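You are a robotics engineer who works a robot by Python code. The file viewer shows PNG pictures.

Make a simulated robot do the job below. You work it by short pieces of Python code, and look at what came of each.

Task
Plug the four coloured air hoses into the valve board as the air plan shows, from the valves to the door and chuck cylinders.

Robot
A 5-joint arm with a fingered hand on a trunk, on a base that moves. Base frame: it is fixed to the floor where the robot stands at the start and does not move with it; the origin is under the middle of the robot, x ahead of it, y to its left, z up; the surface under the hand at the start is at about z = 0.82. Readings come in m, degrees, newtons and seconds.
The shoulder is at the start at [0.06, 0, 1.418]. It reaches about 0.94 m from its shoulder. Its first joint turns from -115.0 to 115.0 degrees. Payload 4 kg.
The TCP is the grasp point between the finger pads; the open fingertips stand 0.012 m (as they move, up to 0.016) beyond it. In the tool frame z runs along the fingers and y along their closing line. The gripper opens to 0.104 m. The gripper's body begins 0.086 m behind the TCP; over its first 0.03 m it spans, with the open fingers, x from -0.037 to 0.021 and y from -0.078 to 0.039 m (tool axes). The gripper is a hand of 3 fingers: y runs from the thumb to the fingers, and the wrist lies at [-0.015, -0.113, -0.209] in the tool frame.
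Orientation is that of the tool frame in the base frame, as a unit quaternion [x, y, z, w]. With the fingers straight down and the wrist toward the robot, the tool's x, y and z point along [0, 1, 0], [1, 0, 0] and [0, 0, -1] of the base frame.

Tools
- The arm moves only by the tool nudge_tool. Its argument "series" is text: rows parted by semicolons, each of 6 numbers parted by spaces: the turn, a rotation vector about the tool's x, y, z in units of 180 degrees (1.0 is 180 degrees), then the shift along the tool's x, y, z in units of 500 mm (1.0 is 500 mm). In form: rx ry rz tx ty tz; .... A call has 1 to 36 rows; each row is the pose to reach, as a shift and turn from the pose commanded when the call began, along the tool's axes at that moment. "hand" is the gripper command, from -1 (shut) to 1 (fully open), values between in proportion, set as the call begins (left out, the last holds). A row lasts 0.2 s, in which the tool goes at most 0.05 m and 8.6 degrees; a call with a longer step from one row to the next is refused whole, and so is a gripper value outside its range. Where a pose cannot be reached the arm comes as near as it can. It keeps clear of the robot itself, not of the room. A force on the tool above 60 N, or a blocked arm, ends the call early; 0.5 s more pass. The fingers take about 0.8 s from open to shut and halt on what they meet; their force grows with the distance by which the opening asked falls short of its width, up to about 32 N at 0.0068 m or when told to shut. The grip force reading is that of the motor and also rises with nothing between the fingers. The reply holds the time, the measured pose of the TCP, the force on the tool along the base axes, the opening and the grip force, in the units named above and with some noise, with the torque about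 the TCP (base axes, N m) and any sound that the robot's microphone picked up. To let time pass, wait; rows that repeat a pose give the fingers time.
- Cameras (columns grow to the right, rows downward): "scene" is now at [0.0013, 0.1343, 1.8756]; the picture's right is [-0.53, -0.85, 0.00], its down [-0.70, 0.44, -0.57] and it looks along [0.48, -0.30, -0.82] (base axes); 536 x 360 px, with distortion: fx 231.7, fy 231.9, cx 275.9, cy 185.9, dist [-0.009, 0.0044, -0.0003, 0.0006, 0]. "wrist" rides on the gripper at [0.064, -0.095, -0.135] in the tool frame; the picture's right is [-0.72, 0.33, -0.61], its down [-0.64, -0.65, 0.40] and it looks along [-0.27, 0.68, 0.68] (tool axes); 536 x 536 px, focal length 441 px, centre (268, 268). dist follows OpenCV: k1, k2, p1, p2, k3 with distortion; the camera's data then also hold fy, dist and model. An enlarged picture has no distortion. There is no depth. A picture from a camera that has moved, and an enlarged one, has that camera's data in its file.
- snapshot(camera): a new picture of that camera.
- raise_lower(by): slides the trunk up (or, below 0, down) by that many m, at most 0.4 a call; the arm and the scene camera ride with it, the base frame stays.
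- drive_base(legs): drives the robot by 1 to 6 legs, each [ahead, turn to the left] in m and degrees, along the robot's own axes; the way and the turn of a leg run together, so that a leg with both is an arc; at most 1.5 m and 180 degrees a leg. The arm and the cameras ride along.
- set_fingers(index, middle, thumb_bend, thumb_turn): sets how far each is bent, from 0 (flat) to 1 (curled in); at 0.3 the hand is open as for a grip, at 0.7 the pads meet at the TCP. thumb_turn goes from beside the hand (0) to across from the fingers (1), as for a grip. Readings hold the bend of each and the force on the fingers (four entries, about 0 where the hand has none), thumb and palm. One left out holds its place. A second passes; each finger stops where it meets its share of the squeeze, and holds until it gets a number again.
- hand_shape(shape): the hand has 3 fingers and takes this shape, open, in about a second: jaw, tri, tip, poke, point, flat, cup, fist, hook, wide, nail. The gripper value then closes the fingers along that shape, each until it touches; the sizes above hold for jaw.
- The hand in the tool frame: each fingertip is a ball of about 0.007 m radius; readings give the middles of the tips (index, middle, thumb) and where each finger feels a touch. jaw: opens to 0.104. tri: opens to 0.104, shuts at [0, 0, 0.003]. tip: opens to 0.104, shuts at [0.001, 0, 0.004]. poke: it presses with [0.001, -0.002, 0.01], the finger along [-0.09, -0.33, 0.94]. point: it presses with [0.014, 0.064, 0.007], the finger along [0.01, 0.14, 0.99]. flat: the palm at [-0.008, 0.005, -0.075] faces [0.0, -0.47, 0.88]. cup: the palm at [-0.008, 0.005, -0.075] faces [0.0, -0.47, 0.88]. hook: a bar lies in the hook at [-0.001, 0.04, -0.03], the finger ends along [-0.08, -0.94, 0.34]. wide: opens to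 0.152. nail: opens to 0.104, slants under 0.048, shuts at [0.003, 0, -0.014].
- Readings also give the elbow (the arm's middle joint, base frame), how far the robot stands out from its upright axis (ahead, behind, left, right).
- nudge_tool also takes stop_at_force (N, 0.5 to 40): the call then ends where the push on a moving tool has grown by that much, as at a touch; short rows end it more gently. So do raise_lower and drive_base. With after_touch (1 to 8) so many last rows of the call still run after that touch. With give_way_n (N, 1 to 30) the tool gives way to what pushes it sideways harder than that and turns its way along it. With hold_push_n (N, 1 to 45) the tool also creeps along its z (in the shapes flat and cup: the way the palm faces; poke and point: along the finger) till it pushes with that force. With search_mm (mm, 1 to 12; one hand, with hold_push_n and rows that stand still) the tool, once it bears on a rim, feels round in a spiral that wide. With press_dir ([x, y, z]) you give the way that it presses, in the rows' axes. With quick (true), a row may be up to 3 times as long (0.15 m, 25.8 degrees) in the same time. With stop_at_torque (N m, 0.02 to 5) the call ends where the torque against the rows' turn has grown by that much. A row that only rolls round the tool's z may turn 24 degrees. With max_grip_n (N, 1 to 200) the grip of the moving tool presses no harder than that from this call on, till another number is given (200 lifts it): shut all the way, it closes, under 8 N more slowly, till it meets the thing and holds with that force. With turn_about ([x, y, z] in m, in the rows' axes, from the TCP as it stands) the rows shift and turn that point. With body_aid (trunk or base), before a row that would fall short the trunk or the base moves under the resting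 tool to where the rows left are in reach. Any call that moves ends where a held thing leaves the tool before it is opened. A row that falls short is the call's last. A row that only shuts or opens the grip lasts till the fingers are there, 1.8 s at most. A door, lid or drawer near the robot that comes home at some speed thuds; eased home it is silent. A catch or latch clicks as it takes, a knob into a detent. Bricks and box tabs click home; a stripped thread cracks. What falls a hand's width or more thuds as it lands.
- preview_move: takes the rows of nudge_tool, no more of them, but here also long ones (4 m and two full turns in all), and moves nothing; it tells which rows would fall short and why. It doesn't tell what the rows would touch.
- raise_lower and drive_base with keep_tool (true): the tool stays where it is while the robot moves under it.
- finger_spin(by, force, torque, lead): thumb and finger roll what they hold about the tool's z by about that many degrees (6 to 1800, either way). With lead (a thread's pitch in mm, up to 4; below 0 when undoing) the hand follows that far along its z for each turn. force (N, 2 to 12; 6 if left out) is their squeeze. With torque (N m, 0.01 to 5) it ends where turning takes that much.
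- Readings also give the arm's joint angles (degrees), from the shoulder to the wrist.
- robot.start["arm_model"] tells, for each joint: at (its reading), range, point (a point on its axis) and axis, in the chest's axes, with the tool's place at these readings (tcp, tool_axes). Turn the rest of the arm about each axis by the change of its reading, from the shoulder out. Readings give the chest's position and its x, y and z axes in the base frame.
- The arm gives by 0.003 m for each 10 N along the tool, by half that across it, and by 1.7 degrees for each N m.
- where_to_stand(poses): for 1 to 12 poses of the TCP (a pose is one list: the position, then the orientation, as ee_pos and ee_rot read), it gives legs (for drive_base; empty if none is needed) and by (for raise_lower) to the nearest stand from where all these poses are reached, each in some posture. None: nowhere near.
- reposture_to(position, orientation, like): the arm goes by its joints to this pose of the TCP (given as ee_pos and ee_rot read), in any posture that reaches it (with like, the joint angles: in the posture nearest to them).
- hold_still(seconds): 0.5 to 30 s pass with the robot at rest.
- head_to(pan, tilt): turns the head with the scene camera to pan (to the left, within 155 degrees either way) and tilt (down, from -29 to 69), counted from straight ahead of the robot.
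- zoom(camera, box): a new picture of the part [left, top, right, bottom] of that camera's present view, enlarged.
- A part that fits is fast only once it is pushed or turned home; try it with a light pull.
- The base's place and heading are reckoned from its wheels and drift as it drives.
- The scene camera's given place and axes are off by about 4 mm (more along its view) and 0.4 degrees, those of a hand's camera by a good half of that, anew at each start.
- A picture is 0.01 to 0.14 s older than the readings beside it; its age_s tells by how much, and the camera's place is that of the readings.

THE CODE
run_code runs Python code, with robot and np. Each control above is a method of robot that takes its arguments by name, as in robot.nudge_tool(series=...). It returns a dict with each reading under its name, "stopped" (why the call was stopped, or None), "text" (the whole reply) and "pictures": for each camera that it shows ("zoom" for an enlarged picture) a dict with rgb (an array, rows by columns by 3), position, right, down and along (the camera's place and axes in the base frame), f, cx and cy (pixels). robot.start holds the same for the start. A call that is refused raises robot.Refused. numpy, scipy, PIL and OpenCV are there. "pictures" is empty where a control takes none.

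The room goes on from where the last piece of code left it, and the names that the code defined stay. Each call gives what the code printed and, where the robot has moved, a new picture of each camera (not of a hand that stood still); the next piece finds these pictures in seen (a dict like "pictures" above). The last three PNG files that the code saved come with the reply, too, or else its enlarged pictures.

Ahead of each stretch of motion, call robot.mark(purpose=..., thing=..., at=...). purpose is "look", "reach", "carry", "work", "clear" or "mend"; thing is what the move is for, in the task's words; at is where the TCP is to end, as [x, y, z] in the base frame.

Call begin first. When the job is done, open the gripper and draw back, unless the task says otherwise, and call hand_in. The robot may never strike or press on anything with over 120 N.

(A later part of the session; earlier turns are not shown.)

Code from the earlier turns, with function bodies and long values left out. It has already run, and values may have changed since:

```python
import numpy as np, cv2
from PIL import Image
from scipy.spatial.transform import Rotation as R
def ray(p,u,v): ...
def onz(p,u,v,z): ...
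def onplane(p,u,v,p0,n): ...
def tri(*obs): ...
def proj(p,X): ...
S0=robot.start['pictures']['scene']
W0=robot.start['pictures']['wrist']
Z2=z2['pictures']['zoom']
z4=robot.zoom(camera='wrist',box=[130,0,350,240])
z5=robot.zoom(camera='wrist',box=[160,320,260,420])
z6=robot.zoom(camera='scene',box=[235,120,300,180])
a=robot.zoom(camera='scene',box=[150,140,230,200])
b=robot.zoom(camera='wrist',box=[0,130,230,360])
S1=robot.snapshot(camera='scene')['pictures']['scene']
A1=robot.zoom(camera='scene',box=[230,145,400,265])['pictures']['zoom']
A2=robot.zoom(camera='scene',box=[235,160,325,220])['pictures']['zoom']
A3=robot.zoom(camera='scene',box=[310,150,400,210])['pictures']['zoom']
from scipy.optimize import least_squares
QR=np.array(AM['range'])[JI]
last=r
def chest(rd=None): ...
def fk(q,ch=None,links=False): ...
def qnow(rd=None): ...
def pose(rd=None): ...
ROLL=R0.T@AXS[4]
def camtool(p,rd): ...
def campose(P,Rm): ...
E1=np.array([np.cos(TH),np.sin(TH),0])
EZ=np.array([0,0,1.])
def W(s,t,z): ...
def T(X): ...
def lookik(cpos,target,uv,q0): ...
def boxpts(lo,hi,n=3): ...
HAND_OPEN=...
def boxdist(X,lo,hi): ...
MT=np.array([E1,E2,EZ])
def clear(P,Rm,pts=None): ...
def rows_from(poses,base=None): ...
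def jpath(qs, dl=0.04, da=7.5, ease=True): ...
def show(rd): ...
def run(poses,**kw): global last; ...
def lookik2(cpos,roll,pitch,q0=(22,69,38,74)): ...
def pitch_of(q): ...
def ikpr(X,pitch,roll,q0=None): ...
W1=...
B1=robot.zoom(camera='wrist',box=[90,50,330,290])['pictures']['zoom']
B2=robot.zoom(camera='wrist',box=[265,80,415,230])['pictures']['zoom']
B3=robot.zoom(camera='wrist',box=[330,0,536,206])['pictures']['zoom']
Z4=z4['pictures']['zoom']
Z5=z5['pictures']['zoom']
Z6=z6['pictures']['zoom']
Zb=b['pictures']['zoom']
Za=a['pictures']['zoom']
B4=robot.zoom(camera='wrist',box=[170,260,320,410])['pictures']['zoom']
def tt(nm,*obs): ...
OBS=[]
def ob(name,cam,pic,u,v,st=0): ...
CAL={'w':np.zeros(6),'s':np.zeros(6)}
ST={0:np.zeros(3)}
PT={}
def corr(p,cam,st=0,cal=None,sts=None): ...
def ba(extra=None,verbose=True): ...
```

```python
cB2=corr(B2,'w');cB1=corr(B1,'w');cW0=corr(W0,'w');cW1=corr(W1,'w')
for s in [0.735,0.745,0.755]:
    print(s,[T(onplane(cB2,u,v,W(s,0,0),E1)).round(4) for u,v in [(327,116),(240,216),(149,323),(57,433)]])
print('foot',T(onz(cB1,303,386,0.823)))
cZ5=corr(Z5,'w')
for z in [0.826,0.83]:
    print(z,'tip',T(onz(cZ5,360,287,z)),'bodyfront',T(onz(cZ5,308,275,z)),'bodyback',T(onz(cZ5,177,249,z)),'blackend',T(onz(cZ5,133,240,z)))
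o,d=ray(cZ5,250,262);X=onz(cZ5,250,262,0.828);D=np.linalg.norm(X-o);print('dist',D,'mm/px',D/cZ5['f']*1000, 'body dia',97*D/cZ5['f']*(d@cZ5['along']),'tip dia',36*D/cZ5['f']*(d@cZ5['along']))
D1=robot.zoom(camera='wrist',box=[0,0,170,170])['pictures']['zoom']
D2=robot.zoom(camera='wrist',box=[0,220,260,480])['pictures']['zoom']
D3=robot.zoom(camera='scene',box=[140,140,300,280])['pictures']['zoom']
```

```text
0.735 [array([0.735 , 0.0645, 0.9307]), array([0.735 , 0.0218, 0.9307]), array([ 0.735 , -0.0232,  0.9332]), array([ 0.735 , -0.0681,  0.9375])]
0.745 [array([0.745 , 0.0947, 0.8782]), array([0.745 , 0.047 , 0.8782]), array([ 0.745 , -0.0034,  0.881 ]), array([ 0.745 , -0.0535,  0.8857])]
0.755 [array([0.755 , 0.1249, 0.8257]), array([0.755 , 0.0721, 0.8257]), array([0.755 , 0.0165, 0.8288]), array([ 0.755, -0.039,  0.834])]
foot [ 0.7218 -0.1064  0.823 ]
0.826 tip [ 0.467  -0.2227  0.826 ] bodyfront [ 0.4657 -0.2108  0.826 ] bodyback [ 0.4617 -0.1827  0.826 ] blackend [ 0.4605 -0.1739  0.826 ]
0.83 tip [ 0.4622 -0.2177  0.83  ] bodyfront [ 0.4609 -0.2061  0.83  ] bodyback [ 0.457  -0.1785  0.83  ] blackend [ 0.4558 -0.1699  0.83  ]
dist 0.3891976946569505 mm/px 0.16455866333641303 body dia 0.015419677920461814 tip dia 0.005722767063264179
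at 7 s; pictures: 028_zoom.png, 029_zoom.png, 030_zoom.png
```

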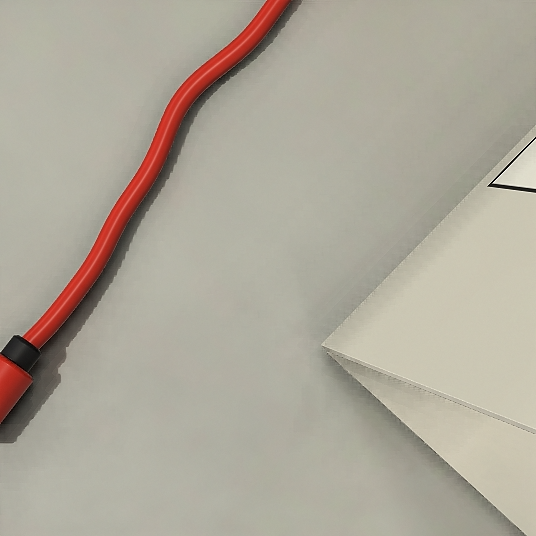

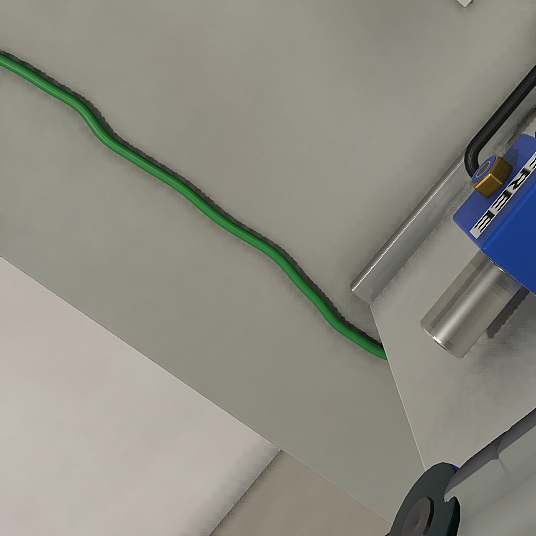

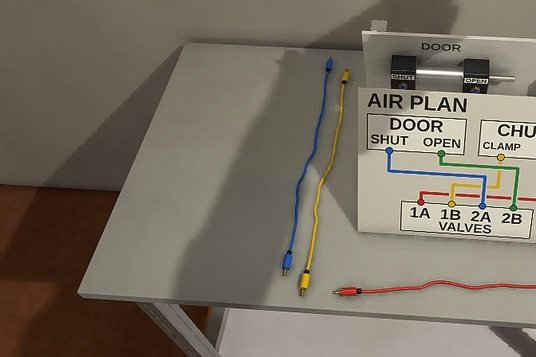

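```python
cD3=corr(D3,'s')
for nm,uv in dict(FL=(78,293),BL=(183,43),F2=(530,322)).items():print(nm,T(onz(cD3,*uv,0.82)))
for nm,uv in dict(bN=(287,261),bNtip=(285,275),bF=(329,65),yN=(304,282),yNtip=(302,295),yF=(346,76),rL=(349,292),rLtip=(335,291)).items():print(nm,T(onz(cD3,*uv,0.828)))
cD2=corr(D2,'w');print('right edge',T(onz(cD2,0,258,0.82)),T(onz(cD2,390,532,0.82)))
print('FR corner',T(onz(cW0,362,490,0.82)), 'front edge',T(onz(cW0,0,446,0.82)))
print(last['stands out'])
E_1=robot.zoom(camera='scene',box=[150,230,370,360])['pictures']['zoom']
Image.fromarray(S0['rgb'][220:360,80:400]).resize((1280,560),Image.BICUBIC).save('s0low.png')
print(tri((corr(S0,'s'),222,310),(corr(S1,'s'),256.5,318)))
```

```text
FL [0.3655 0.8147 0.82  ]
BL [1.0215 0.8265 0.82  ]
F2 [ 0.3738 -0.0163  0.82  ]
bN [0.4533 0.4403 0.828 ]
bNtip [0.4253 0.4383 0.828 ]
bF [0.966  0.4425 0.828 ]
yN [0.4144 0.4003 0.828 ]
yNtip [0.3896 0.3993 0.828 ]
yF [0.9332 0.396  0.828 ]
rL [0.4016 0.3143 0.828 ]
rLtip [0.4016 0.3402 0.828 ]
right edge [ 0.6233 -0.3826  0.82  ] [ 0.9053 -0.3838  0.82  ]
FR corner [ 0.3767 -0.3725  0.82  ] front edge [ 0.3685 -0.0455  0.82  ]
[0.743, 0.286, 0.326, 0.368]
(array([0.0976, 0.1927, 1.4088]), [0.007026105415281248, 0.007026105415281263])
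at 7 s; pictures: s0low.png
```

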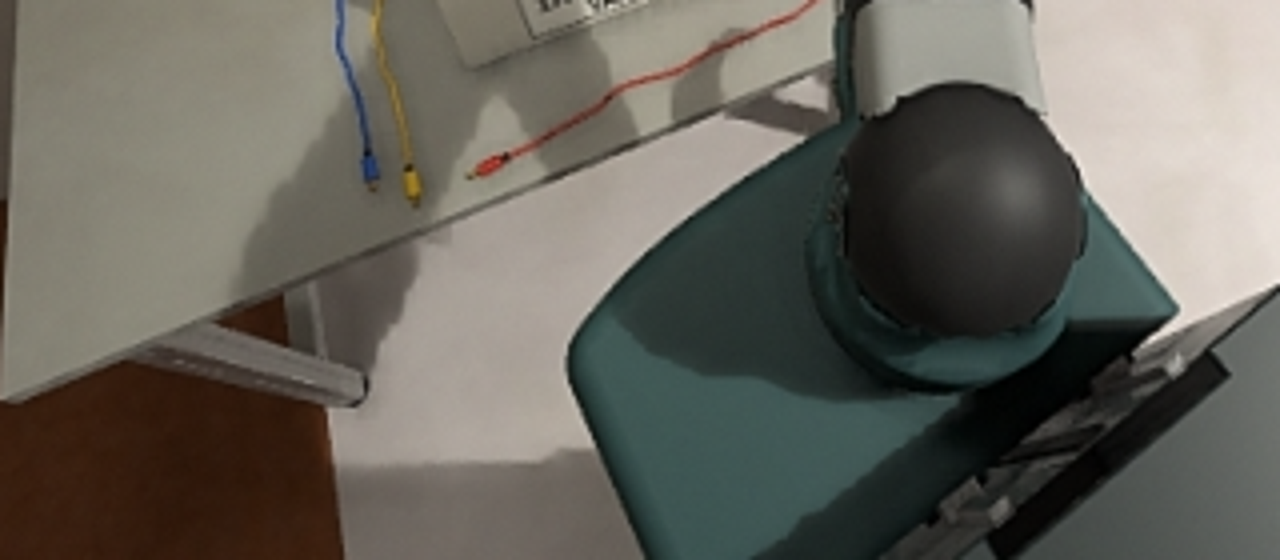

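View /workdir/runs/start0/031_zoom.png

```text
The path /workdir/runs/start0/031_zoom.png does not exist. Please provide a valid path.
```

```python
import os;print(sorted(os.listdir('.')))
cS0=corr(S0,'s');cS1=corr(S1,'s')
print('left leg foot',T(onz(cS0,170,317,0.0)),T(onz(cS1,202,289,0.0)))
def Rtool(p,alpha=0,beta=0,sgn=-1):
    # plug direction p (unit, horizontal) lies along sgn*x, leaned by alpha; beta rolls about the plug toward an upright wrist
    p=np.array(p,float);p/=np.linalg.norm(p);z=-EZ+p*(EZ@p);z/=np.linalg.norm(z);x=sgn*p;y=np.cross(z,x)
    M=np.array([x,y,z]).T
    M=R.from_rotvec(y*np.radians(alpha)*sgn).as_matrix()@M
    return R.from_rotvec(x*np.radians(beta)).as_matrix()@M
M=Rtool(E1,15,37,-1);print(MT@M,MT@M@ROLL)
def P7(X,M): return list(X)+list(R.from_matrix(M).as_quat())
for s in [0.85,0.95,1.0,1.05,1.1]:
    try:
        w=robot.where_to_stand(poses=[P7(W(s,0.2,1.2),Rtool(E1,0,37,-1))]);print(s,w['text'])
    except Exception as ex:print(ex)
```

```text
['.link', '.mark', '.new', '.shown', 'now.json', 'pics', 'printed.txt', 's0low.png']
left leg foot [0.4365 0.7557 0.    ] [0.4277 0.7683 0.    ]
[[-0.9659 -0.      0.2588]
 [-0.1558  0.7986 -0.5813]
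 [-0.2067 -0.6018 -0.7714]] [ 0.2067  0.0164 -0.9783]
0.85 legs: [[0.3, 0.0]]
by: 0.0
0.95 legs: [[0.0, 11.3], [0.3824, 0.0], [0.0, -11.3]]
by: 0.0
1.0 legs: [[0.0, 11.3], [0.3824, 0.0], [0.0, -11.3]]
by: 0.0
1.05 legs: [[0.0, 11.3], [0.3824, 0.0], [0.0, -11.3]]
by: 0.0
1.1 legs: None
by: None
at 7 s; pictures: scene, wrist
```

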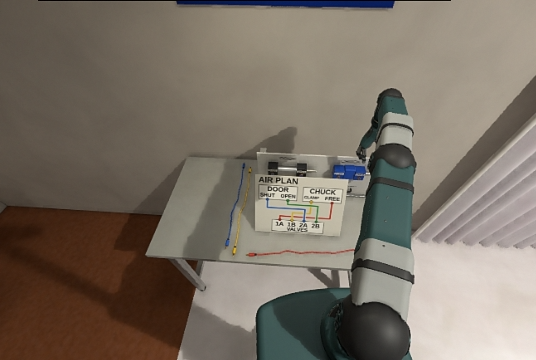

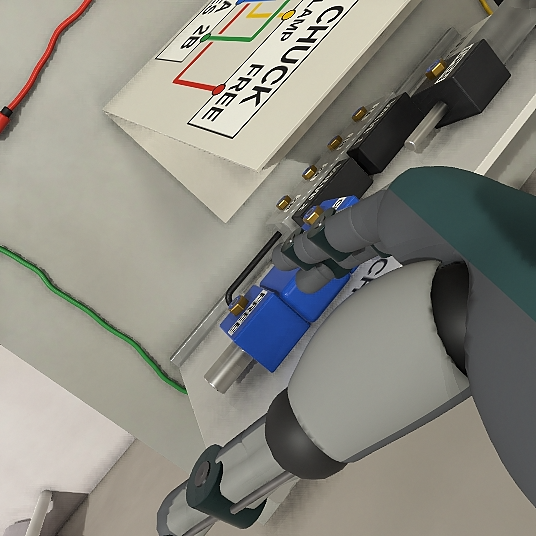

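```python
def ikax(X,tv,wv,q0,ch=None,off=np.zeros(3),quiet=False):
    tv=np.array(tv,float);tv/=np.linalg.norm(tv);wv=np.array(wv,float);wv/=np.linalg.norm(wv)
    def f(q):
        P,Rm=fk(q,ch);return np.r_[(P+Rm@off-X)*5,Rm@tv-wv]
    s=least_squares(f,np.clip(q0,QR[:,0]+1.1,QR[:,1]-1.1),bounds=(QR[:,0]+1,QR[:,1]-1),xtol=1e-12,ftol=1e-12)
    if s.cost>1e-7 and not quiet: print('IK miss',s.cost,s.x)
    return s.x
cA2=corr(A2,'s');cA1=corr(A1,'s')
TLc=onz(cA2,119,85,PT['TR'][2]);LLc=onz(cA1,89.5,256,PT['LR'][2]);print(T(TLc),T(LLc),np.linalg.norm(TLc-PT['TR']))
eC=(TLc-PT['TR']);eC/=np.linalg.norm(eC);uC=PT['TR']-PT['LR'];uC-=eC*(uC@eC);uC/=np.linalg.norm(uC);nC=np.cross(eC,uC);print(T(eC),T(uC),T(nC))
TopMid=(TLc+PT['TR'])/2+nC*0.002
G0=TopMid-0.042*uC
qG=ikax(G0,[0,1,0],nC,[0,60,70,40,0]);qPre=ikax(G0+0.085*uC,[0,1,0],nC,qG)
print(T(G0),qG,qPre,MT@fk(qG)[1])
qm=ikpr(W(0.70,0.02,1.215),86,-30,[10,60,60,50])
path=jpath([qnow(),qm,qPre])
HAND_HALF=np.vstack([boxpts([-0.02,0.018,-0.02],[0.015,0.036,0.014]),boxpts([-0.012,-0.036,-0.02],[0.012,-0.018,0.014]),boxpts([-0.02,0.02,-0.06],[0.015,0.06,-0.03]),HAND_OPEN[54:]])
for q in path:
    P,Rm=fk(q);print(q.round(0),T(P).round(3),{k:float(v) for k,v in clear(P,Rm,HAND_HALF).items()})
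print(clear(*fk(qG),HAND_HALF))
```

```text
[0.6789 0.3162 1.0824] [0.5276 0.314  0.8212] 0.42125040482052073
[-0.0046  1.      0.    ] [0.5002 0.0023 0.8659] [ 0.8659  0.004  -0.5002]
[0.6606 0.1054 1.0451] [ 2.1856 69.6556 64.0993 39.2207  7.4969] [ 2.6128 69.2475 51.1155 52.6194  7.0332] [[ 0.0046  0.8659 -0.5002]
 [ 0.9999  0.004   0.0161]
 [ 0.016  -0.5002 -0.8658]]
[  22.   71.   31.   78. -100.] [ 0.712 -0.18   1.218] {'card': 0.117, 'board': 0.076, 'cyl': 0.125, 'table': 0.365}
[ 20.  69.  34.  77. -91.] [ 0.711 -0.152  1.228] {'card': 0.116, 'board': 0.084, 'cyl': 0.135, 'table': 0.375}
[ 18.  67.  37.  76. -82.] [ 0.708 -0.124  1.234] {'card': 0.119, 'board': 0.089, 'cyl': 0.141, 'table': 0.381}
[ 16.  65.  40.  74. -73.] [ 0.706 -0.097  1.236] {'card': 0.121, 'board': 0.092, 'cyl': 0.144, 'table': 0.383}
[ 14.  64.  42.  73. -64.] [ 0.703 -0.072  1.235] {'card': 0.12, 'board': 0.092, 'cyl': 0.143, 'table': 0.382}
[ 13.  63.  44.  71. -55.] [ 0.701 -0.047  1.232] {'card': 0.117, 'board': 0.09, 'cyl': 0.14, 'table': 0.379}
[ 11.  63.  46.  69. -46.] [ 0.699 -0.023  1.227] {'card': 0.113, 'board': 0.087, 'cyl': 0.135, 'table': 0.374}
[  9.  62.  47.  67. -38.] [ 0.699 -0.     1.221] {'card': 0.109, 'board': 0.082, 'cyl': 0.129, 'table': 0.368}
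[  8.  62.  48.  65. -29.] [0.7   0.021 1.215] {'card': 0.105, 'board': 0.077, 'cyl': 0.124, 'table': 0.363}
[  7.  63.  49.  63. -21.] [0.702 0.042 1.203] {'card': 0.097, 'board': 0.068, 'cyl': 0.112, 'table': 0.352}
[  5.  64.  50.  60. -13.] [0.702 0.062 1.184] {'card': 0.083, 'board': 0.054, 'cyl': 0.094, 'table': 0.333}
[ 4. 66. 51. 57. -5.] [0.703 0.081 1.159] {'card': 0.064, 'board': 0.031, 'cyl': 0.069, 'table': 0.309}
[ 3. 68. 51. 54.  3.] [0.703 0.098 1.132] {'card': 0.044, 'board': 0.009, 'cyl': 0.041, 'table': 0.281}
[ 3. 69. 51. 53.  7.] [0.703 0.106 1.119] {'card': 0.031, 'board': 0.003, 'cyl': 0.028, 'table': 0.268}
{'card': np.float64(0.005), 'board': np.float64(0.024), 'cyl': np.float64(0.0), 'table': np.float64(0.195)}
at 7 s; pictures: none, as the robot has not moved
```

```python
CARD=[True]
def clear(P,Rm,pts=None):
    X=((HAND_OPEN if pts is None else pts)@Rm.T+P)@MT.T
    d={}
    if CARD[0]:
        u=np.array([0.5,0,0.866]);nn=np.array([-0.866,0,0.5])
        D=X-np.array([0.529,0,0.821]);C=np.c_[D@u,X[:,1],D@nn];d['card']=boxdist(C,[0,-0.107,-0.005],[0.302,0.317,0]).min()
    d['board']=boxdist(X,[0.793,-0.28,0.8],[0.83,0.322,1.11]).min()
    d['cyl']=min(boxdist(X,[0.752,-0.205,0.998],[0.8,-0.054,1.056]).min(),boxdist(X,[0.751,0.076,0.998],[0.8,0.268,1.056]).min())
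    d['valve']=boxdist(X,[0.752,-0.085,0.86],[0.8,0.125,0.945]).min()
    d['table']=boxdist(X,[0.365,-0.385,0.7],[1.02,0.82,0.82]).min()
    return {k:round(float(v),3) for k,v in d.items()}
qPre=ikax(G0+0.072*uC,[0,1,0],nC,qG)
qm=ikpr(W(0.69,0.03,1.20),86,-25,[10,60,60,50])
path=jpath([qnow(),qm,qPre])
cl=[min(clear(*fk(q),HAND_HALF).values()) for q in path];print(cl,clear(*fk(qG),HAND_HALF))
if min(cl)>0.018:
    robot.mark(purpose="reach",thing="air plan stand, which blocks the valves",at=G0.tolist())
    rd=run([fk(q) for q in path],hand=-0.15);print(T(fk(qPre)[0]),rd['fingertips'])
    W2=robot.snapshot(camera='wrist')['pictures']['wrist'];S3=robot.snapshot(camera='scene')['pictures']['scene']
```

```text
[0.096, 0.104, 0.109, 0.111, 0.11, 0.104, 0.097, 0.091, 0.088, 0.087, 0.072, 0.048, 0.029, 0.022] {'card': 0.015, 'board': 0.037, 'cyl': 0.014, 'valve': 0.097, 'table': 0.195}
t 9.8 stop None TCP(stz) [0.6977 0.1064 1.1099] q [ 2.5 69.  53.3 50.5  7.2] F(stz) [-0.3 -0.7 -1. ] M [0.04, -0.01, -0.01] open 0.0446 grip 0.1
[0.697  0.1057 1.1071] [[0.0059, 0.0292, 0.0041], [-0.0108, 0.0289, 0.0037], [-0.0001, -0.0296, 0.0025]]
at 10 s; pictures: scene, wrist
```

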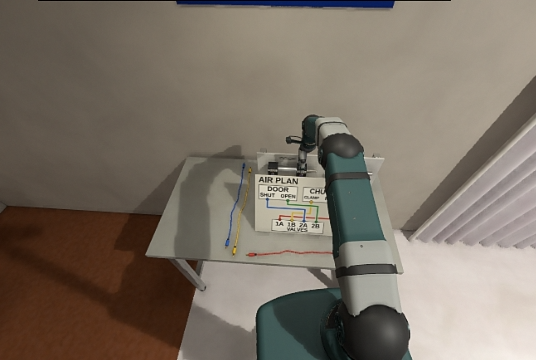

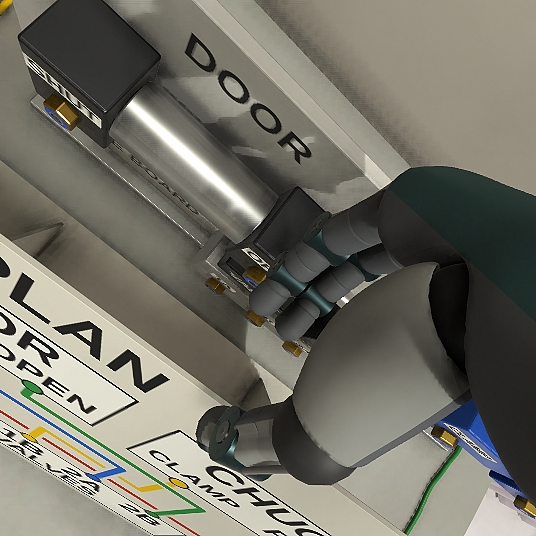

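```python
F1=robot.zoom(camera='wrist',box=[185,240,335,390])['pictures']['zoom']
F2=robot.zoom(camera='wrist',box=[0,60,130,190])['pictures']['zoom']
cW2=corr(W2,'w');im=W2['rgb'].copy()
for X in [TLc+(PT['TR']-TLc)*k for k in np.linspace(0,1,21)]+[PT[k] for k in ['SHUT','OPEN','CLAMP','FREE']]:
    u,v=proj(cW2,X);cv2.circle(im,(int(round(u)),int(round(v))),2,(255,0,0),-1)
Image.fromarray(im).resize((1072,1072)).save('ov.png')
Image.fromarray(F1['rgb']).save('f1.png');Image.fromarray(F2['rgb']).save('f2.png')
```

```text
at 10 s; pictures: ov.png, f1.png, f2.png
```

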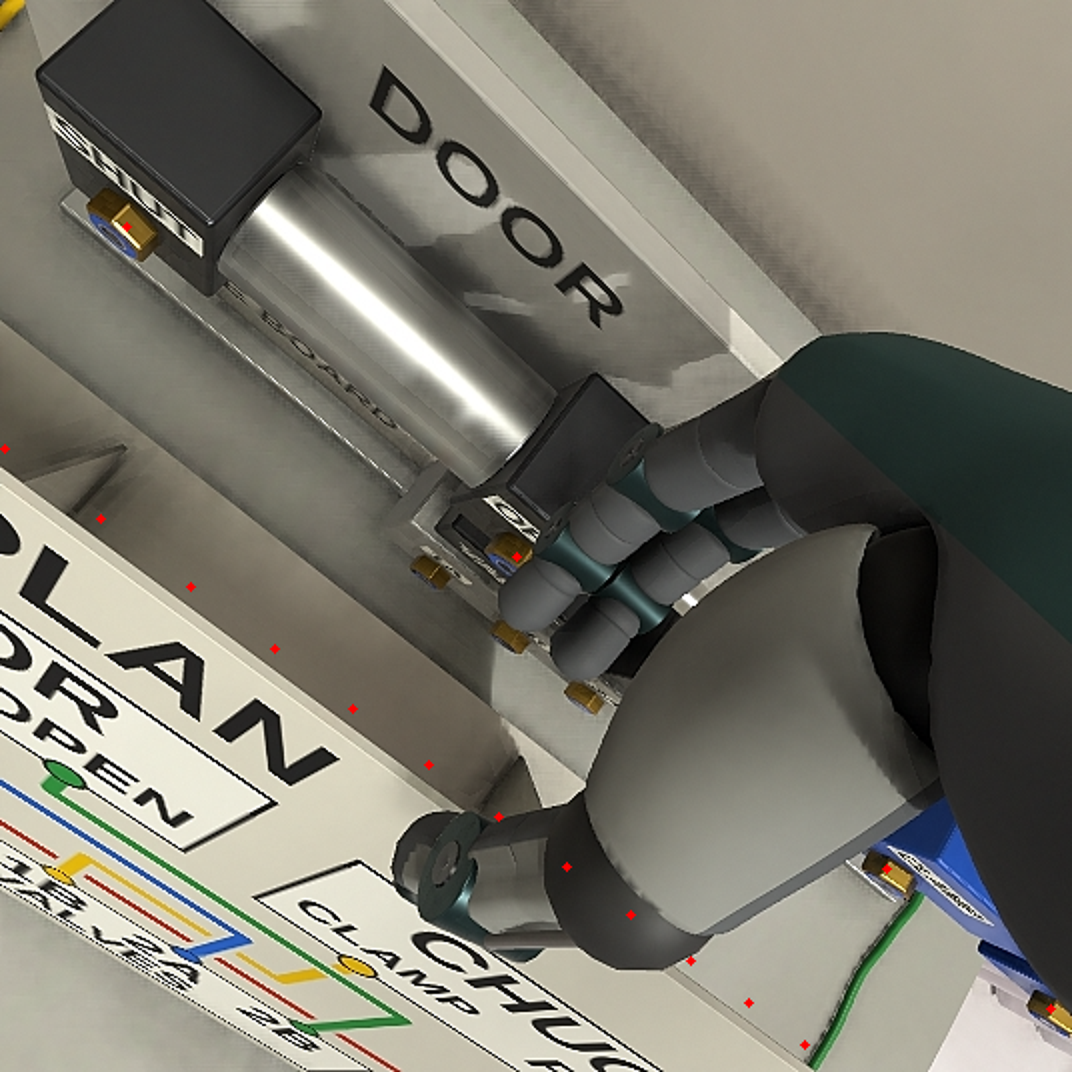

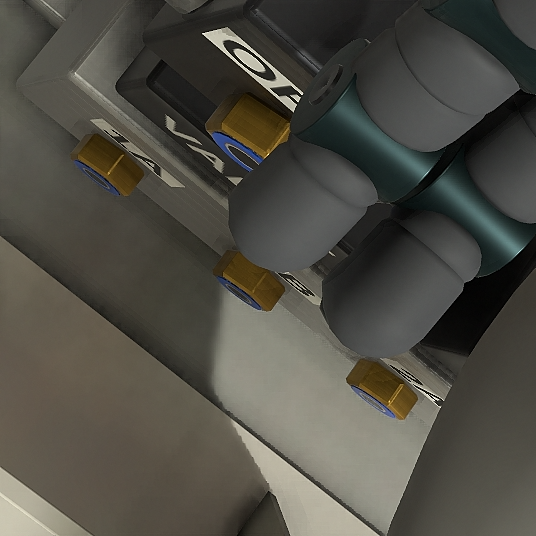

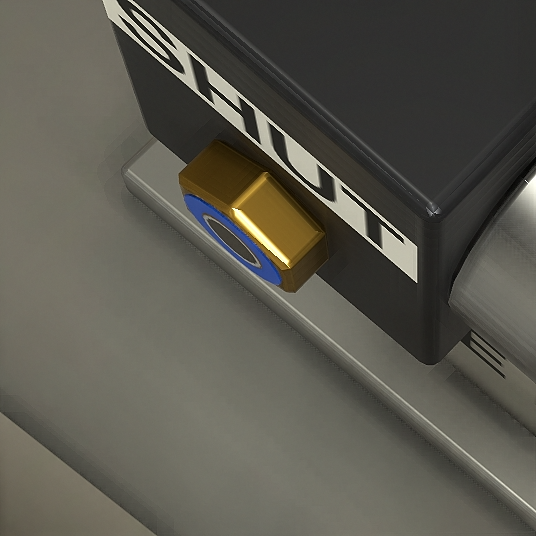

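```python
ob('SHUT','w',F2,231,242);ob('OPEN','w',F1,243,160)
for nm,a_,b_ in [('1A',(95,182),(327,116)),('1B',(240,296),(240,216)),('2A',(373,406),(149,323))]:
    ob(nm,'w',F1,*a_);ob(nm,'w',B2,*b_)
F3=robot.zoom(camera='wrist',box=[0,356,180,536])['pictures']['zoom']
F4=robot.zoom(camera='wrist',box=[406,406,536,536])['pictures']['zoom']
F5=robot.zoom(camera='wrist',box=[120,406,250,536])['pictures']['zoom']
```

```text
at 10 s; pictures: 044_zoom.png, 045_zoom.png, 046_zoom.png
```

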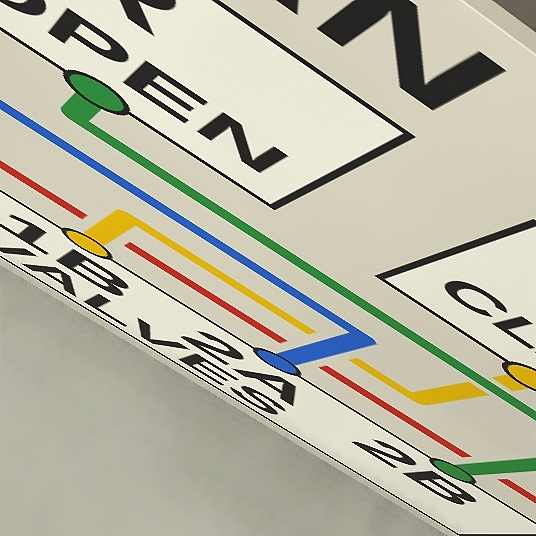

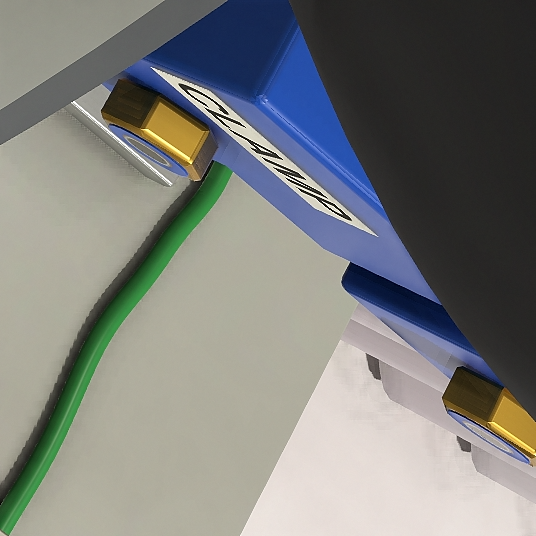

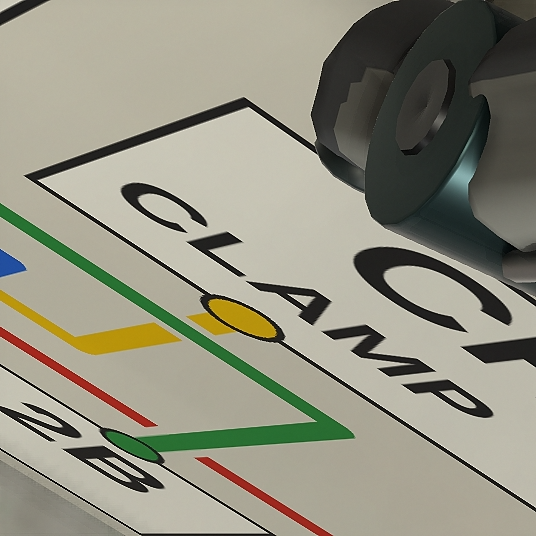

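```python
ob('CLAMP','w',F4,148,151);ob('FREE','w',F4,489,437);ob('bar','w',F4,172,185)
ob('dOPEN','w',F3,97,91);ob('dOPEN','s',Z2,231,154);ob('dOPEN','s',A2,313.5,240)
ob('dCLAMP','w',F5,242,316);ob('dCLAMP','s',Z2,333,120);ob('dCLAMP','s',A2,452,249);ob('dCLAMP','w',W1,287,16)
ob('d2B','w',F5,132,447);ob('d2B','s',Z2,388,193);ob('d2B','w',W1,206,37.5)
OBS[:]=[o for o in OBS if not(o[0]=='cb1' and o[1] is A3)]
def ext(P): return [(P['SHUT'][2]-P['OPEN'][2])/0.0005,(P['CLAMP'][2]-P['FREE'][2])/0.0005,(P['1A'][2]-P['1B'][2])/0.0005,(P['1A'][2]-P['2A'][2])/0.0005]
ba(ext)
print(camtool(W2,last))
```

```text
vbox w 0 [-2.8  1. ]
cost 20.66699108514548 n 144 w [ 0.0008 -0.0025 -0.0002  0.0018 -0.0068 -0.0011] s [-0.0023 -0.0008  0.0026  0.0059  0.0002 -0.0005] {}
1A [0.7402 0.0947 0.8868]
1B [0.7409 0.0467 0.887 ]
2A [ 0.7411 -0.0016  0.8868]
CLAMP [ 0.7423 -0.0768  1.0216]
FREE [ 0.7431 -0.177   1.0214]
FREEdot [ 0.617  -0.0444  0.9828]
LR [ 0.5282 -0.1042  0.8268]
OPEN [0.7406 0.103  1.0204]
SHUT [0.7397 0.2437 1.0203]
TR [ 0.6788 -0.1027  1.086 ]
bTR [ 0.7944 -0.2756  1.111 ]
bar [ 0.7805 -0.2762  0.8307]
cb1 [ 0.6179 -0.0861  0.9837]
cb2 [ 0.653  -0.0858  1.0448]
d2B [0.5644 0.0182 0.8924]
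dCLAMP [0.6169 0.0514 0.9815]
dOPEN [0.6166 0.1614 0.9821]
redc [ 0.5752 -0.0445  0.9104]
vbox [ 0.5634 -0.0189  0.892 ]
(array([ 0.0646, -0.0934, -0.1353]), array([[-0.7209, -0.6391, -0.2684],
       [ 0.3253, -0.6539,  0.6831],
       [-0.612 ,  0.4051,  0.6792]]))
at 10 s; pictures: none, as the robot has not moved
```

```python
ss=[robot.snapshot(camera='wrist') for i in range(8)]
print(ss[0].keys())
print(np.array([s['pictures']['wrist']['position'] for s in ss]))
print(np.array([s['pictures']['wrist']['along'] for s in ss]))
if 'ee_pos' in ss[0]: print(np.array([s['ee_pos'] for s in ss]))
cW2=corr(W2,'w');cA2=corr(A2,'s')
TLc=onz(cA2,119,85,PT['TR'][2]);print(T(TLc))
eC=(TLc-PT['TR']);eC/=np.linalg.norm(eC);uC=PT['TR']-PT['LR'];uC-=eC*(uC@eC);uC/=np.linalg.norm(uC);nC=np.cross(eC,uC);print(T(eC),T(uC),T(nC))
print(T(onz(cW2,0,241,PT['TR'][2])),T(onz(cW2,195,404,PT['TR'][2])))
```

```text
dict_keys(['stopped', 'text', 'taken', 'pictures'])
[[0.7029 0.055  1.2747]
 [0.7029 0.055  1.2747]
 [0.7029 0.055  1.2747]
 [0.7029 0.055  1.2747]
 [0.7029 0.055  1.2747]
 [0.7029 0.055  1.2747]
 [0.7029 0.055  1.2747]
 [0.7029 0.055  1.2747]]
[[ 0.2068 -0.2929 -0.9335]
 [ 0.2068 -0.2929 -0.9335]
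 [ 0.2068 -0.2929 -0.9335]
 [ 0.2068 -0.2929 -0.9335]
 [ 0.2068 -0.2929 -0.9335]
 [ 0.2068 -0.2929 -0.9335]
 [ 0.2068 -0.2929 -0.9335]
 [ 0.2068 -0.2929 -0.9335]]
[0.6758 0.3169 1.086 ]
[-0.0071  1.      0.    ] [0.5024 0.0036 0.8646] [ 0.8646  0.0062 -0.5024]
[0.6767 0.2081 1.086 ] [0.6708 0.1085 1.086 ]
at 10 s; pictures: none, as the robot has not moved
```

```python
CT=[camtool(W0,robot.start),camtool(W2,last)]
TopMid=W(0.6765,0.106,1.086)+nC*0.002
G0=TopMid-0.042*uC
def lin(X0,X1,n,tv,wv,q0=None):
    q=qnow() if q0 is None else q0;out=[]
    for k in np.linspace(0,1,n+1)[1:]:
        q=ikax(X0+(X1-X0)*k,tv,wv,q);out.append(q)
    return out
qs=lin(pose()[0],G0,4,[0,1,0],nC)
rd=run([fk(q) for q in qs],stop_at_force=5)
if not rd['stopped']:
    rd=run([pose()]*2,hand=-1,max_grip_n=25);print(rd['text'])
```

```text
t 13.2 stop None TCP(stz) [0.6582 0.1064 1.0461] q [ 2.1 68.6 66.3 37.9  7.4] F(stz) [ 0.  -0.3  0.2] M [0.01, -0.01, 0.04] open 0.0446 grip 0.0
t 15.9 stop None TCP(stz) [0.6581 0.1063 1.0456] q [ 2.1 68.6 66.3 37.8  7.4] F(stz) [-0.3 -0.7  0.2] M [-0.02, -0.03, 0.07] open 0.0 grip 24.9
t: 15.9
ee_pos: [0.6666, -0.0023, 1.0456]
ee_rot: [0.736, 0.627, -0.16, -0.202]
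ft_force: [-0.4, -0.6, 0.2]
mean force: [0.13, -0.16, 0.05]
moment: [-0.02, -0.03, 0.07]
opening: 0.0
grasp_force: 24.9
shape: jaw
bend: [0.71, 0.71, 0.68, 1.0]
finger forces: [14.2, 8.1, 0.0, 0.1, 22.4, 0.1]
fingertips: [[0.0048, 0.0043, 0.0039], [-0.0084, 0.0041, 0.0028], [-0.0003, -0.0078, 0.0019]]
touch: [[0.0047, -0.0005, 0.0025], [-0.0091, -0.0007, 0.0034], [0.0001, -0.0036, 0.0021]]
joint angles: [2.1, 68.6, 0.0, 66.3, 0.0, 37.8, 7.4]
elbow: [0.3898, -0.0131, 1.5073]
joints allow a turn about the tool's z of: [0.0, 0.0]
trunk travel left (down, up): [-0.931, 0.059]
robot x, y, heading: [0.0012, 0.0049, -0.3]
stands out: [0.743, 0.286, 0.326, 0.326]
chest position: [-0.0001, 0.0003, 1.4177]
chest axes: [[1.0, 0.0, -0.0002], [0.0, 1.0, -0.0001], [0.0002, 0.0001, 1.0]]
head pan, tilt: [-4.9, 52.0]
at 16 s; pictures: scene, wrist
```

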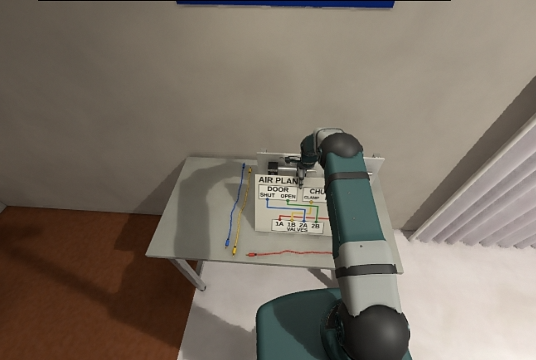

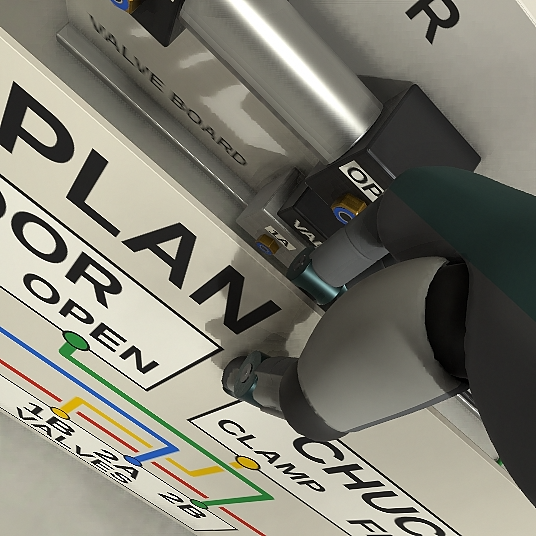

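```python
W3=seen['wrist'];CT.append(camtool(robot.snapshot(camera='wrist')['pictures']['wrist'],last))
robot.mark(purpose="carry",thing="air plan stand, to the free left part of the bench",at=W(0.61,0.71,1.046).tolist())
P,Rm=pose()
rd=run([(P+k*(0.012*EZ-0.006*E1),Rm) for k in [0.25,0.5,0.75,1,1,1]],stop_at_force=10);print(rd['text'])
```

```text
t 17.2 stop None TCP(stz) [0.6515 0.1049 1.0584] q [ 2.1 66.4 68.6 38.   7.4] F(stz) [ 0.1  0.  -2.6] M [0.01, -0.08, -0.01] open 0.0001 grip 24.9
t: 17.2
ee_pos: [0.6599, -0.0026, 1.0584]
ee_rot: [0.735, 0.626, -0.163, -0.203]
ft_force: [0.1, 0.0, -2.6]
mean force: [-0.33, -0.28, -2.27]
moment: [0.01, -0.08, -0.01]
opening: 0.0001
grasp_force: 24.9
shape: jaw
bend: [0.7, 0.71, 0.68, 1.0]
finger forces: [15.9, 8.7, 0.1, 0.0, 23.5, 0.1]
fingertips: [[0.0063, 0.0028, 0.0035], [-0.0141, 0.0034, 0.0041], [-0.0002, -0.0086, 0.0016]]
touch: [[0.0058, -0.0005, 0.004], [-0.013, -0.0016, 0.0038], [-0.0011, -0.0033, 0.0016]]
joint angles: [2.1, 66.4, 0.0, 68.6, 0.0, 38.0, 7.4]
elbow: [0.3854, -0.0111, 1.5174]
joints allow a turn about the tool's z of: [0.0, 0.0]
trunk travel left (down, up): [-0.931, 0.059]
robot x, y, heading: [0.0012, 0.0049, -0.3]
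stands out: [0.739, 0.286, 0.326, 0.326]
chest position: [0.0001, 0.0003, 1.4178]
chest axes: [[1.0, 0.0, -0.0003], [0.0, 1.0, -0.0001], [0.0003, 0.0001, 1.0]]
head pan, tilt: [-4.9, 52.0]
at 17 s; pictures: scene, wrist
```

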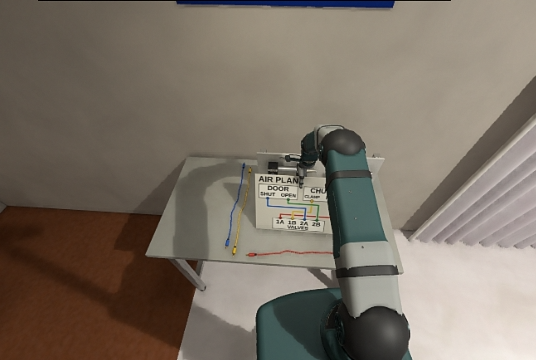

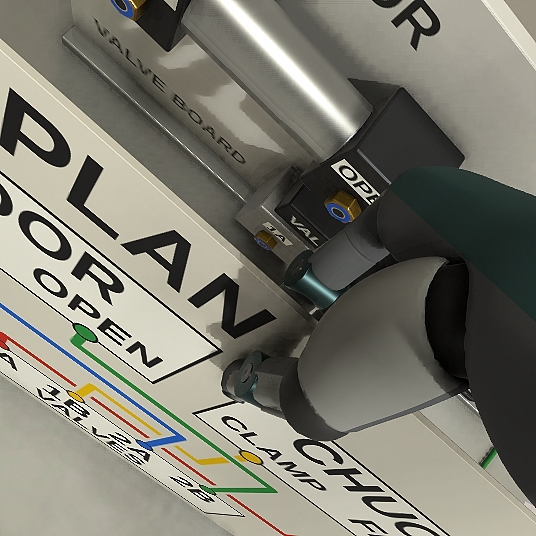

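```python
CARD[0]=False
Pg,Rg=fk(qG)[0]*0+G0,fk(ikax(G0,[0,1,0],nC,qG))[1]
cardW=np.array([W(s,t,z) for t in np.linspace(-0.104,0.317,12) for s,z in [(0.527,0.822),(0.625,0.822),(0.722,0.822),(0.60,0.95),(0.64,1.02),(0.68,1.086)]])
cardT=(cardW-G0)@Rg
def cardpts(sw): return cardT@R.from_rotvec([-np.radians(sw),0,0]).as_matrix().T
print(T(G0+Rg@cardpts(18)[2]),T(G0+Rg@cardpts(18)[0]))
q1=ikpr(W(0.585,0.13,1.105),84,7,qnow());q2=ikpr(W(0.53,0.28,1.12),84,3,q1);q3=ikpr(W(0.50,0.45,1.12),84,0,q2)
path=jpath([qnow(),q1,q2,q3],dl=0.025,da=5)
for q in path:
    P,Rm=fk(q);print(q.round(0),T(P).round(3),round(np.degrees(np.arctan2(*(MT@Rm[:,1])[[1,0]]))),clear(P,Rm,cardpts(0)),clear(P,Rm,cardpts(18)))
print(T(onz(corr(W0,'w'),20,520,0.4)),T(onz(corr(W0,'w'),20,520,0.6)))
```

```text
[ 0.7878 -0.1046  0.8531] [ 0.6024 -0.1037  0.7928]
[ 2. 64. 72. 37.  7.] [0.641 0.107 1.066] 1 {'board': 0.087, 'cyl': 0.099, 'valve': 0.051, 'table': 0.019} {'board': 0.021, 'cyl': 0.113, 'valve': 0.0, 'table': 0.0}
[ 1. 60. 78. 36.  7.] [0.621 0.11  1.081] 1 {'board': 0.106, 'cyl': 0.121, 'valve': 0.066, 'table': 0.033} {'board': 0.04, 'cyl': 0.114, 'valve': 0.0, 'table': 0.005}
[ 0. 56. 84. 34.  7.] [0.601 0.116 1.094] 2 {'board': 0.124, 'cyl': 0.142, 'valve': 0.083, 'table': 0.046} {'board': 0.057, 'cyl': 0.103, 'valve': 0.017, 'table': 0.018}
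[-1. 53. 88. 33.  7.] [0.585 0.13  1.105] 4 {'board': 0.132, 'cyl': 0.151, 'valve': 0.091, 'table': 0.057} {'board': 0.066, 'cyl': 0.093, 'valve': 0.025, 'table': 0.03}
[-4. 52. 88. 34.  6.] [0.581 0.155 1.11 ] 7 {'board': 0.123, 'cyl': 0.142, 'valve': 0.082, 'table': 0.062} {'board': 0.058, 'cyl': 0.087, 'valve': 0.017, 'table': 0.034}
[-7. 52. 88. 34.  6.] [0.575 0.179 1.113] 11 {'board': 0.118, 'cyl': 0.14, 'valve': 0.077, 'table': 0.065} {'board': 0.052, 'cyl': 0.085, 'valve': 0.011, 'table': 0.036}
[-9. 52. 87. 34.  5.] [0.567 0.202 1.115] 14 {'board': 0.114, 'cyl': 0.139, 'valve': 0.073, 'table': 0.067} {'board': 0.05, 'cyl': 0.081, 'valve': 0.009, 'table': 0.038}
[-12.  52.  87.  34.   5.] [0.558 0.225 1.117] 17 {'board': 0.112, 'cyl': 0.133, 'valve': 0.071, 'table': 0.068} {'board': 0.049, 'cyl': 0.078, 'valve': 0.008, 'table': 0.04}
[-15.  52.  87.  35.   4.] [0.548 0.248 1.118] 21 {'board': 0.113, 'cyl': 0.127, 'valve': 0.072, 'table': 0.069} {'board': 0.051, 'cyl': 0.075, 'valve': 0.01, 'table': 0.041}
[-17.  52.  87.  35.   3.] [0.536 0.27  1.119] 24 {'board': 0.115, 'cyl': 0.127, 'valve': 0.074, 'table': 0.07} {'board': 0.054, 'cyl': 0.075, 'valve': 0.014, 'table': 0.042}
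[-20.  52.  87.  36.   3.] [0.524 0.292 1.121] 27 {'board': 0.119, 'cyl': 0.128, 'valve': 0.078, 'table': 0.071} {'board': 0.059, 'cyl': 0.075, 'valve': 0.039, 'table': 0.044}
[-23.  53.  85.  37.   2.] [0.516 0.315 1.121] 30 {'board': 0.118, 'cyl': 0.128, 'valve': 0.085, 'table': 0.071} {'board': 0.061, 'cyl': 0.075, 'valve': 0.072, 'table': 0.044}
[-25.  54.  82.  39.   2.] [0.512 0.34  1.122] 33 {'board': 0.115, 'cyl': 0.125, 'valve': 0.101, 'table': 0.071} {'board': 0.059, 'cyl': 0.074, 'valve': 0.106, 'table': 0.045}
[-27.  56.  78.  41.   1.] [0.51  0.365 1.122] 35 {'board': 0.11, 'cyl': 0.122, 'valve': 0.123, 'table': 0.071} {'board': 0.056, 'cyl': 0.073, 'valve': 0.125, 'table': 0.045}
[-29.  58.  73.  43.   1.] [0.508 0.39  1.121] 38 {'board': 0.106, 'cyl': 0.12, 'valve': 0.149, 'table': 0.071} {'board': 0.054, 'cyl': 0.079, 'valve': 0.146, 'table': 0.045}
[-31.  60.  69.  45.   0.] [0.506 0.414 1.121] 40 {'board': 0.103, 'cyl': 0.121, 'valve': 0.171, 'table': 0.07} {'board': 0.054, 'cyl': 0.098, 'valve': 0.17, 'table': 0.044}
[-33.  63.  63.  48.   0.] [0.502 0.439 1.12 ] 43 {'board': 0.101, 'cyl': 0.126, 'valve': 0.187, 'table': 0.07} {'board': 0.07, 'cyl': 0.119, 'valve': 0.189, 'table': 0.043}
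[-34.  64.  61.  49.   0.] [0.5  0.45 1.12] 44 {'board': 0.103, 'cyl': 0.126, 'valve': 0.196, 'table': 0.069} {'board': 0.082, 'cyl': 0.12, 'valve': 0.196, 'table': 0.043}
[ 0.5635 -0.237   0.4   ] [ 0.4553 -0.1524  0.6   ]
at 17 s; pictures: none, as the robot has not moved
```

```python
q0_=ikpr(W(0.60,0.107,1.082),83,7,qnow());q1=ikpr(W(0.56,0.14,1.108),83,7,qnow());q2=ikpr(W(0.515,0.28,1.12),83,3,q1);q3=ikpr(W(0.50,0.45,1.12),84,0,q2)
path=jpath([qnow(),q0_,q1,q2,q3],dl=0.025,da=5)
print([min(clear(*fk(q),cardpts(18)).values()) for q in path])
rd=run([fk(q) for q in path],hand=-1,max_grip_n=32);print(rd['text'])
```

```text
[0.0, 0.0, 0.009, 0.021, 0.031, 0.032, 0.033, 0.031, 0.028, 0.026, 0.027, 0.044, 0.046, 0.046, 0.046, 0.045, 0.044, 0.043, 0.043]
t 21.5 stop None TCP(stz) [0.5003 0.4512 1.1206] q [-34.2  64.3  60.8  48.8   0.2] F(stz) [ 0.7 -0.6 -3.2] M [0.04, -0.07, -0.01] open 0.0001 grip 31.7
t: 21.5
ee_pos: [0.5671, 0.3637, 1.1206]
ee_rot: [0.453, 0.851, -0.236, -0.125]
ft_force: [0.6, -0.7, -3.2]
moment: [0.04, -0.07, -0.01]
opening: 0.0001
grasp_force: 31.7
shape: jaw
bend: [0.71, 0.71, 0.68, 1.0]
finger forces: [20.8, 12.0, 0.0, 0.1, 30.0, 0.0]
fingertips: [[0.006, 0.0019, 0.0028], [-0.0062, 0.0036, 0.0024], [-0.0002, -0.0086, 0.0016]]
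touch: [[0.005, -0.0014, 0.0038], [-0.0063, -0.0003, 0.0039], [0.001, -0.0042, 0.0023]]
joint angles: [-34.2, 64.3, 0.0, 60.8, 0.0, 48.8, 0.2]
elbow: [0.3238, 0.1796, 1.5318]
joints allow a turn about the tool's z of: [0.0, 0.0]
trunk travel left (down, up): [-0.931, 0.059]
robot x, y, heading: [0.0012, 0.0049, -0.3]
stands out: [0.647, 0.286, 0.427, 0.326]
chest position: [0.0, 0.0007, 1.4178]
chest axes: [[1.0, 0.0, -0.0002], [0.0, 1.0, -0.0003], [0.0002, 0.0003, 1.0]]
head pan, tilt: [-4.9, 52.0]
at 21 s; pictures: scene, wrist
```

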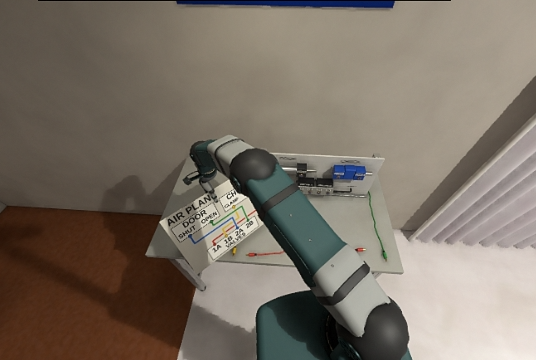

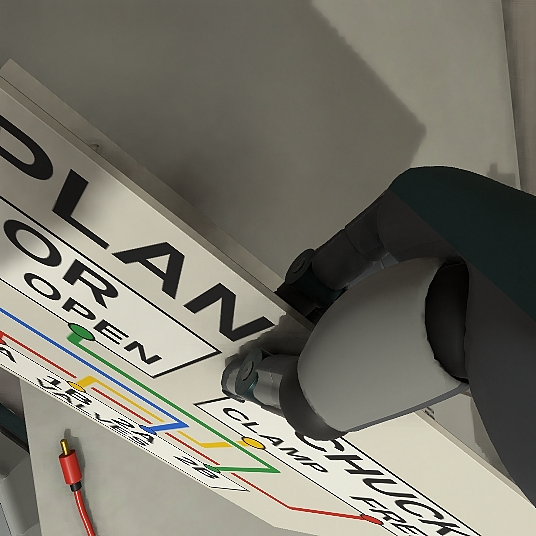

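```python
W4=robot.snapshot(camera='wrist')['pictures']['wrist'];CT.append(camtool(W4,last))
G1=robot.zoom(camera='scene',box=[285,160,375,220])['pictures']['zoom']
G2=robot.zoom(camera='scene',box=[330,215,420,275])['pictures']['zoom']
G3=robot.zoom(camera='wrist',box=[20,420,130,530])['pictures']['zoom']
cW4=corr(W4,'w');P,Rm=pose()
def cardfit(c,P,Rm,obs):
    def f(x):
        M=R.from_rotvec(x[:3]).as_matrix()
        return np.r_[np.concatenate([proj(c,P+Rm@(M@(Rg.T@(PT[n]-G0))+x[3:]))-uv for n,uv in obs.items()]),x[3:]/0.002]
    s=least_squares(f,np.zeros(6));print('card in hand',np.degrees(s.x[:3]),s.x[3:],s.cost);return s.x
xc=cardfit(cW4,P,Rm,dict(dOPEN=(82,332),dCLAMP=(253,443),d2B=(212,468),FREEdot=(372,519)))
cardH=cardT@R.from_rotvec(xc[:3]).as_matrix().T+xc[3:]
print(np.array([T(P+Rm@cardH[i]) for i in [0,2,5,-6,-4,-1]]))
```

```text
card in hand [-6.9039  0.0306 -3.299 ] [-0.0012 -0.0014 -0.0028] 3.0865849999626573
[[0.5784 0.2312 0.8822]
 [0.7126 0.3711 0.9031]
 [0.6661 0.3186 1.1611]
 [0.2743 0.5222 0.8866]
 [0.4085 0.6622 0.9075]
 [0.362  0.6097 1.1655]]
at 21 s; pictures: 064_zoom.png, 065_zoom.png, 066_zoom.png
```

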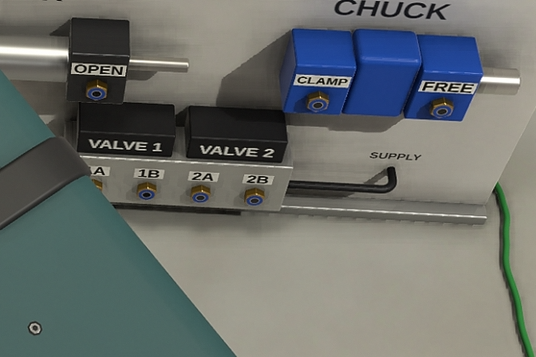

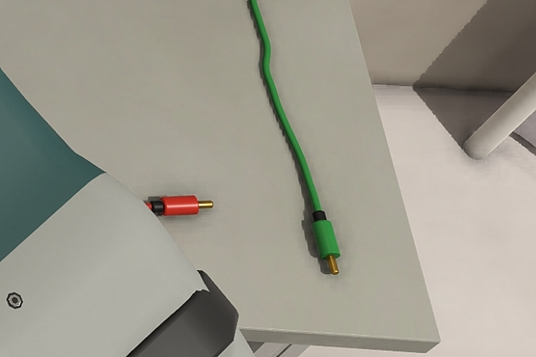

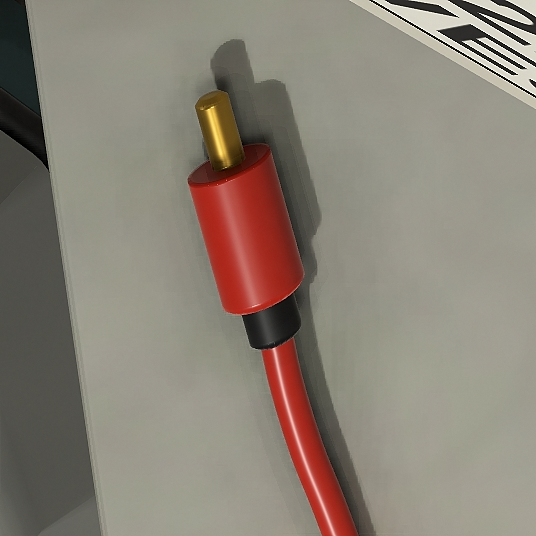

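```python
ob('1B','s',G1,146,194);ob('2A','s',G1,201,197.5);ob('2B','s',G1,254.5,200.5);ob('2B','w',B2,57,433)
ob('OPEN','s',G1,97,93);ob('CLAMP','s',G1,317,104);ob('FREE','s',G1,441.5,111);ob('bar','s',G1,486,218)
ob('rRtip','s',G2,213,204);ob('rRtip','w',Z5,360,287)
def ext(P): return [(P['SHUT'][2]-P['OPEN'][2])/0.0005,(P['CLAMP'][2]-P['FREE'][2])/0.0005]+[(P['1A'][2]-P[k][2])/0.0005 for k in ['1B','2A','2B']]
ba(ext)
cG2=corr(G2,'s');cG3=corr(G3,'w')
zt=PT['rRtip'][2]
gt=onz(cG2,335,273,zt);gb=onz(cG2,319,214,zt);print('green',T(gt),T(gb),np.degrees(np.arctan2(*T(gt-gb)[[1,0]])))
print('red left',T(onz(cG3,211,97,zt)),T(onz(cG3,277,342,zt)))
print('leg',T(onz(cG2,270,350,0.75)))
```

```text
vbox w 0 [-2.9  1. ]
cost 21.819494117632292 n 165 w [ 0.0008 -0.0025 -0.0004  0.002  -0.0067 -0.0011] s [-0.0021 -0.001   0.0027  0.0058  0.     -0.0004] {}
1A [0.7402 0.0947 0.8871]
1B [0.7409 0.0468 0.8874]
2A [ 0.7411 -0.0015  0.8872]
2B [ 0.7424 -0.0497  0.8871]
CLAMP [ 0.7423 -0.0767  1.0218]
FREE [ 0.7431 -0.1769  1.0217]
FREEdot [ 0.617  -0.0443  0.983 ]
LR [ 0.5281 -0.1042  0.8269]
OPEN [0.7406 0.103  1.0207]
SHUT [0.7396 0.2437 1.0206]
TR [ 0.6788 -0.1026  1.0861]
bTR [ 0.7942 -0.2754  1.1112]
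bar [ 0.7805 -0.2762  0.8309]
cb1 [ 0.6179 -0.0861  0.9838]
cb2 [ 0.653  -0.0857  1.045 ]
d2B [0.5645 0.0183 0.8926]
dCLAMP [0.6169 0.0515 0.9817]
dOPEN [0.6165 0.1614 0.9822]
rRtip [ 0.4696 -0.2225  0.8288]
redc [ 0.5752 -0.0444  0.9105]
vbox [ 0.5634 -0.0188  0.8921]
green [ 0.4194 -0.3081  0.8288] [ 0.4671 -0.3058  0.8288] -177.22773915547276
red left [0.3987 0.3418 0.8288] [0.4046 0.2918 0.8288]
leg [ 0.3833 -0.278   0.75  ]
at 21 s; pictures: none, as the robot has not moved
```

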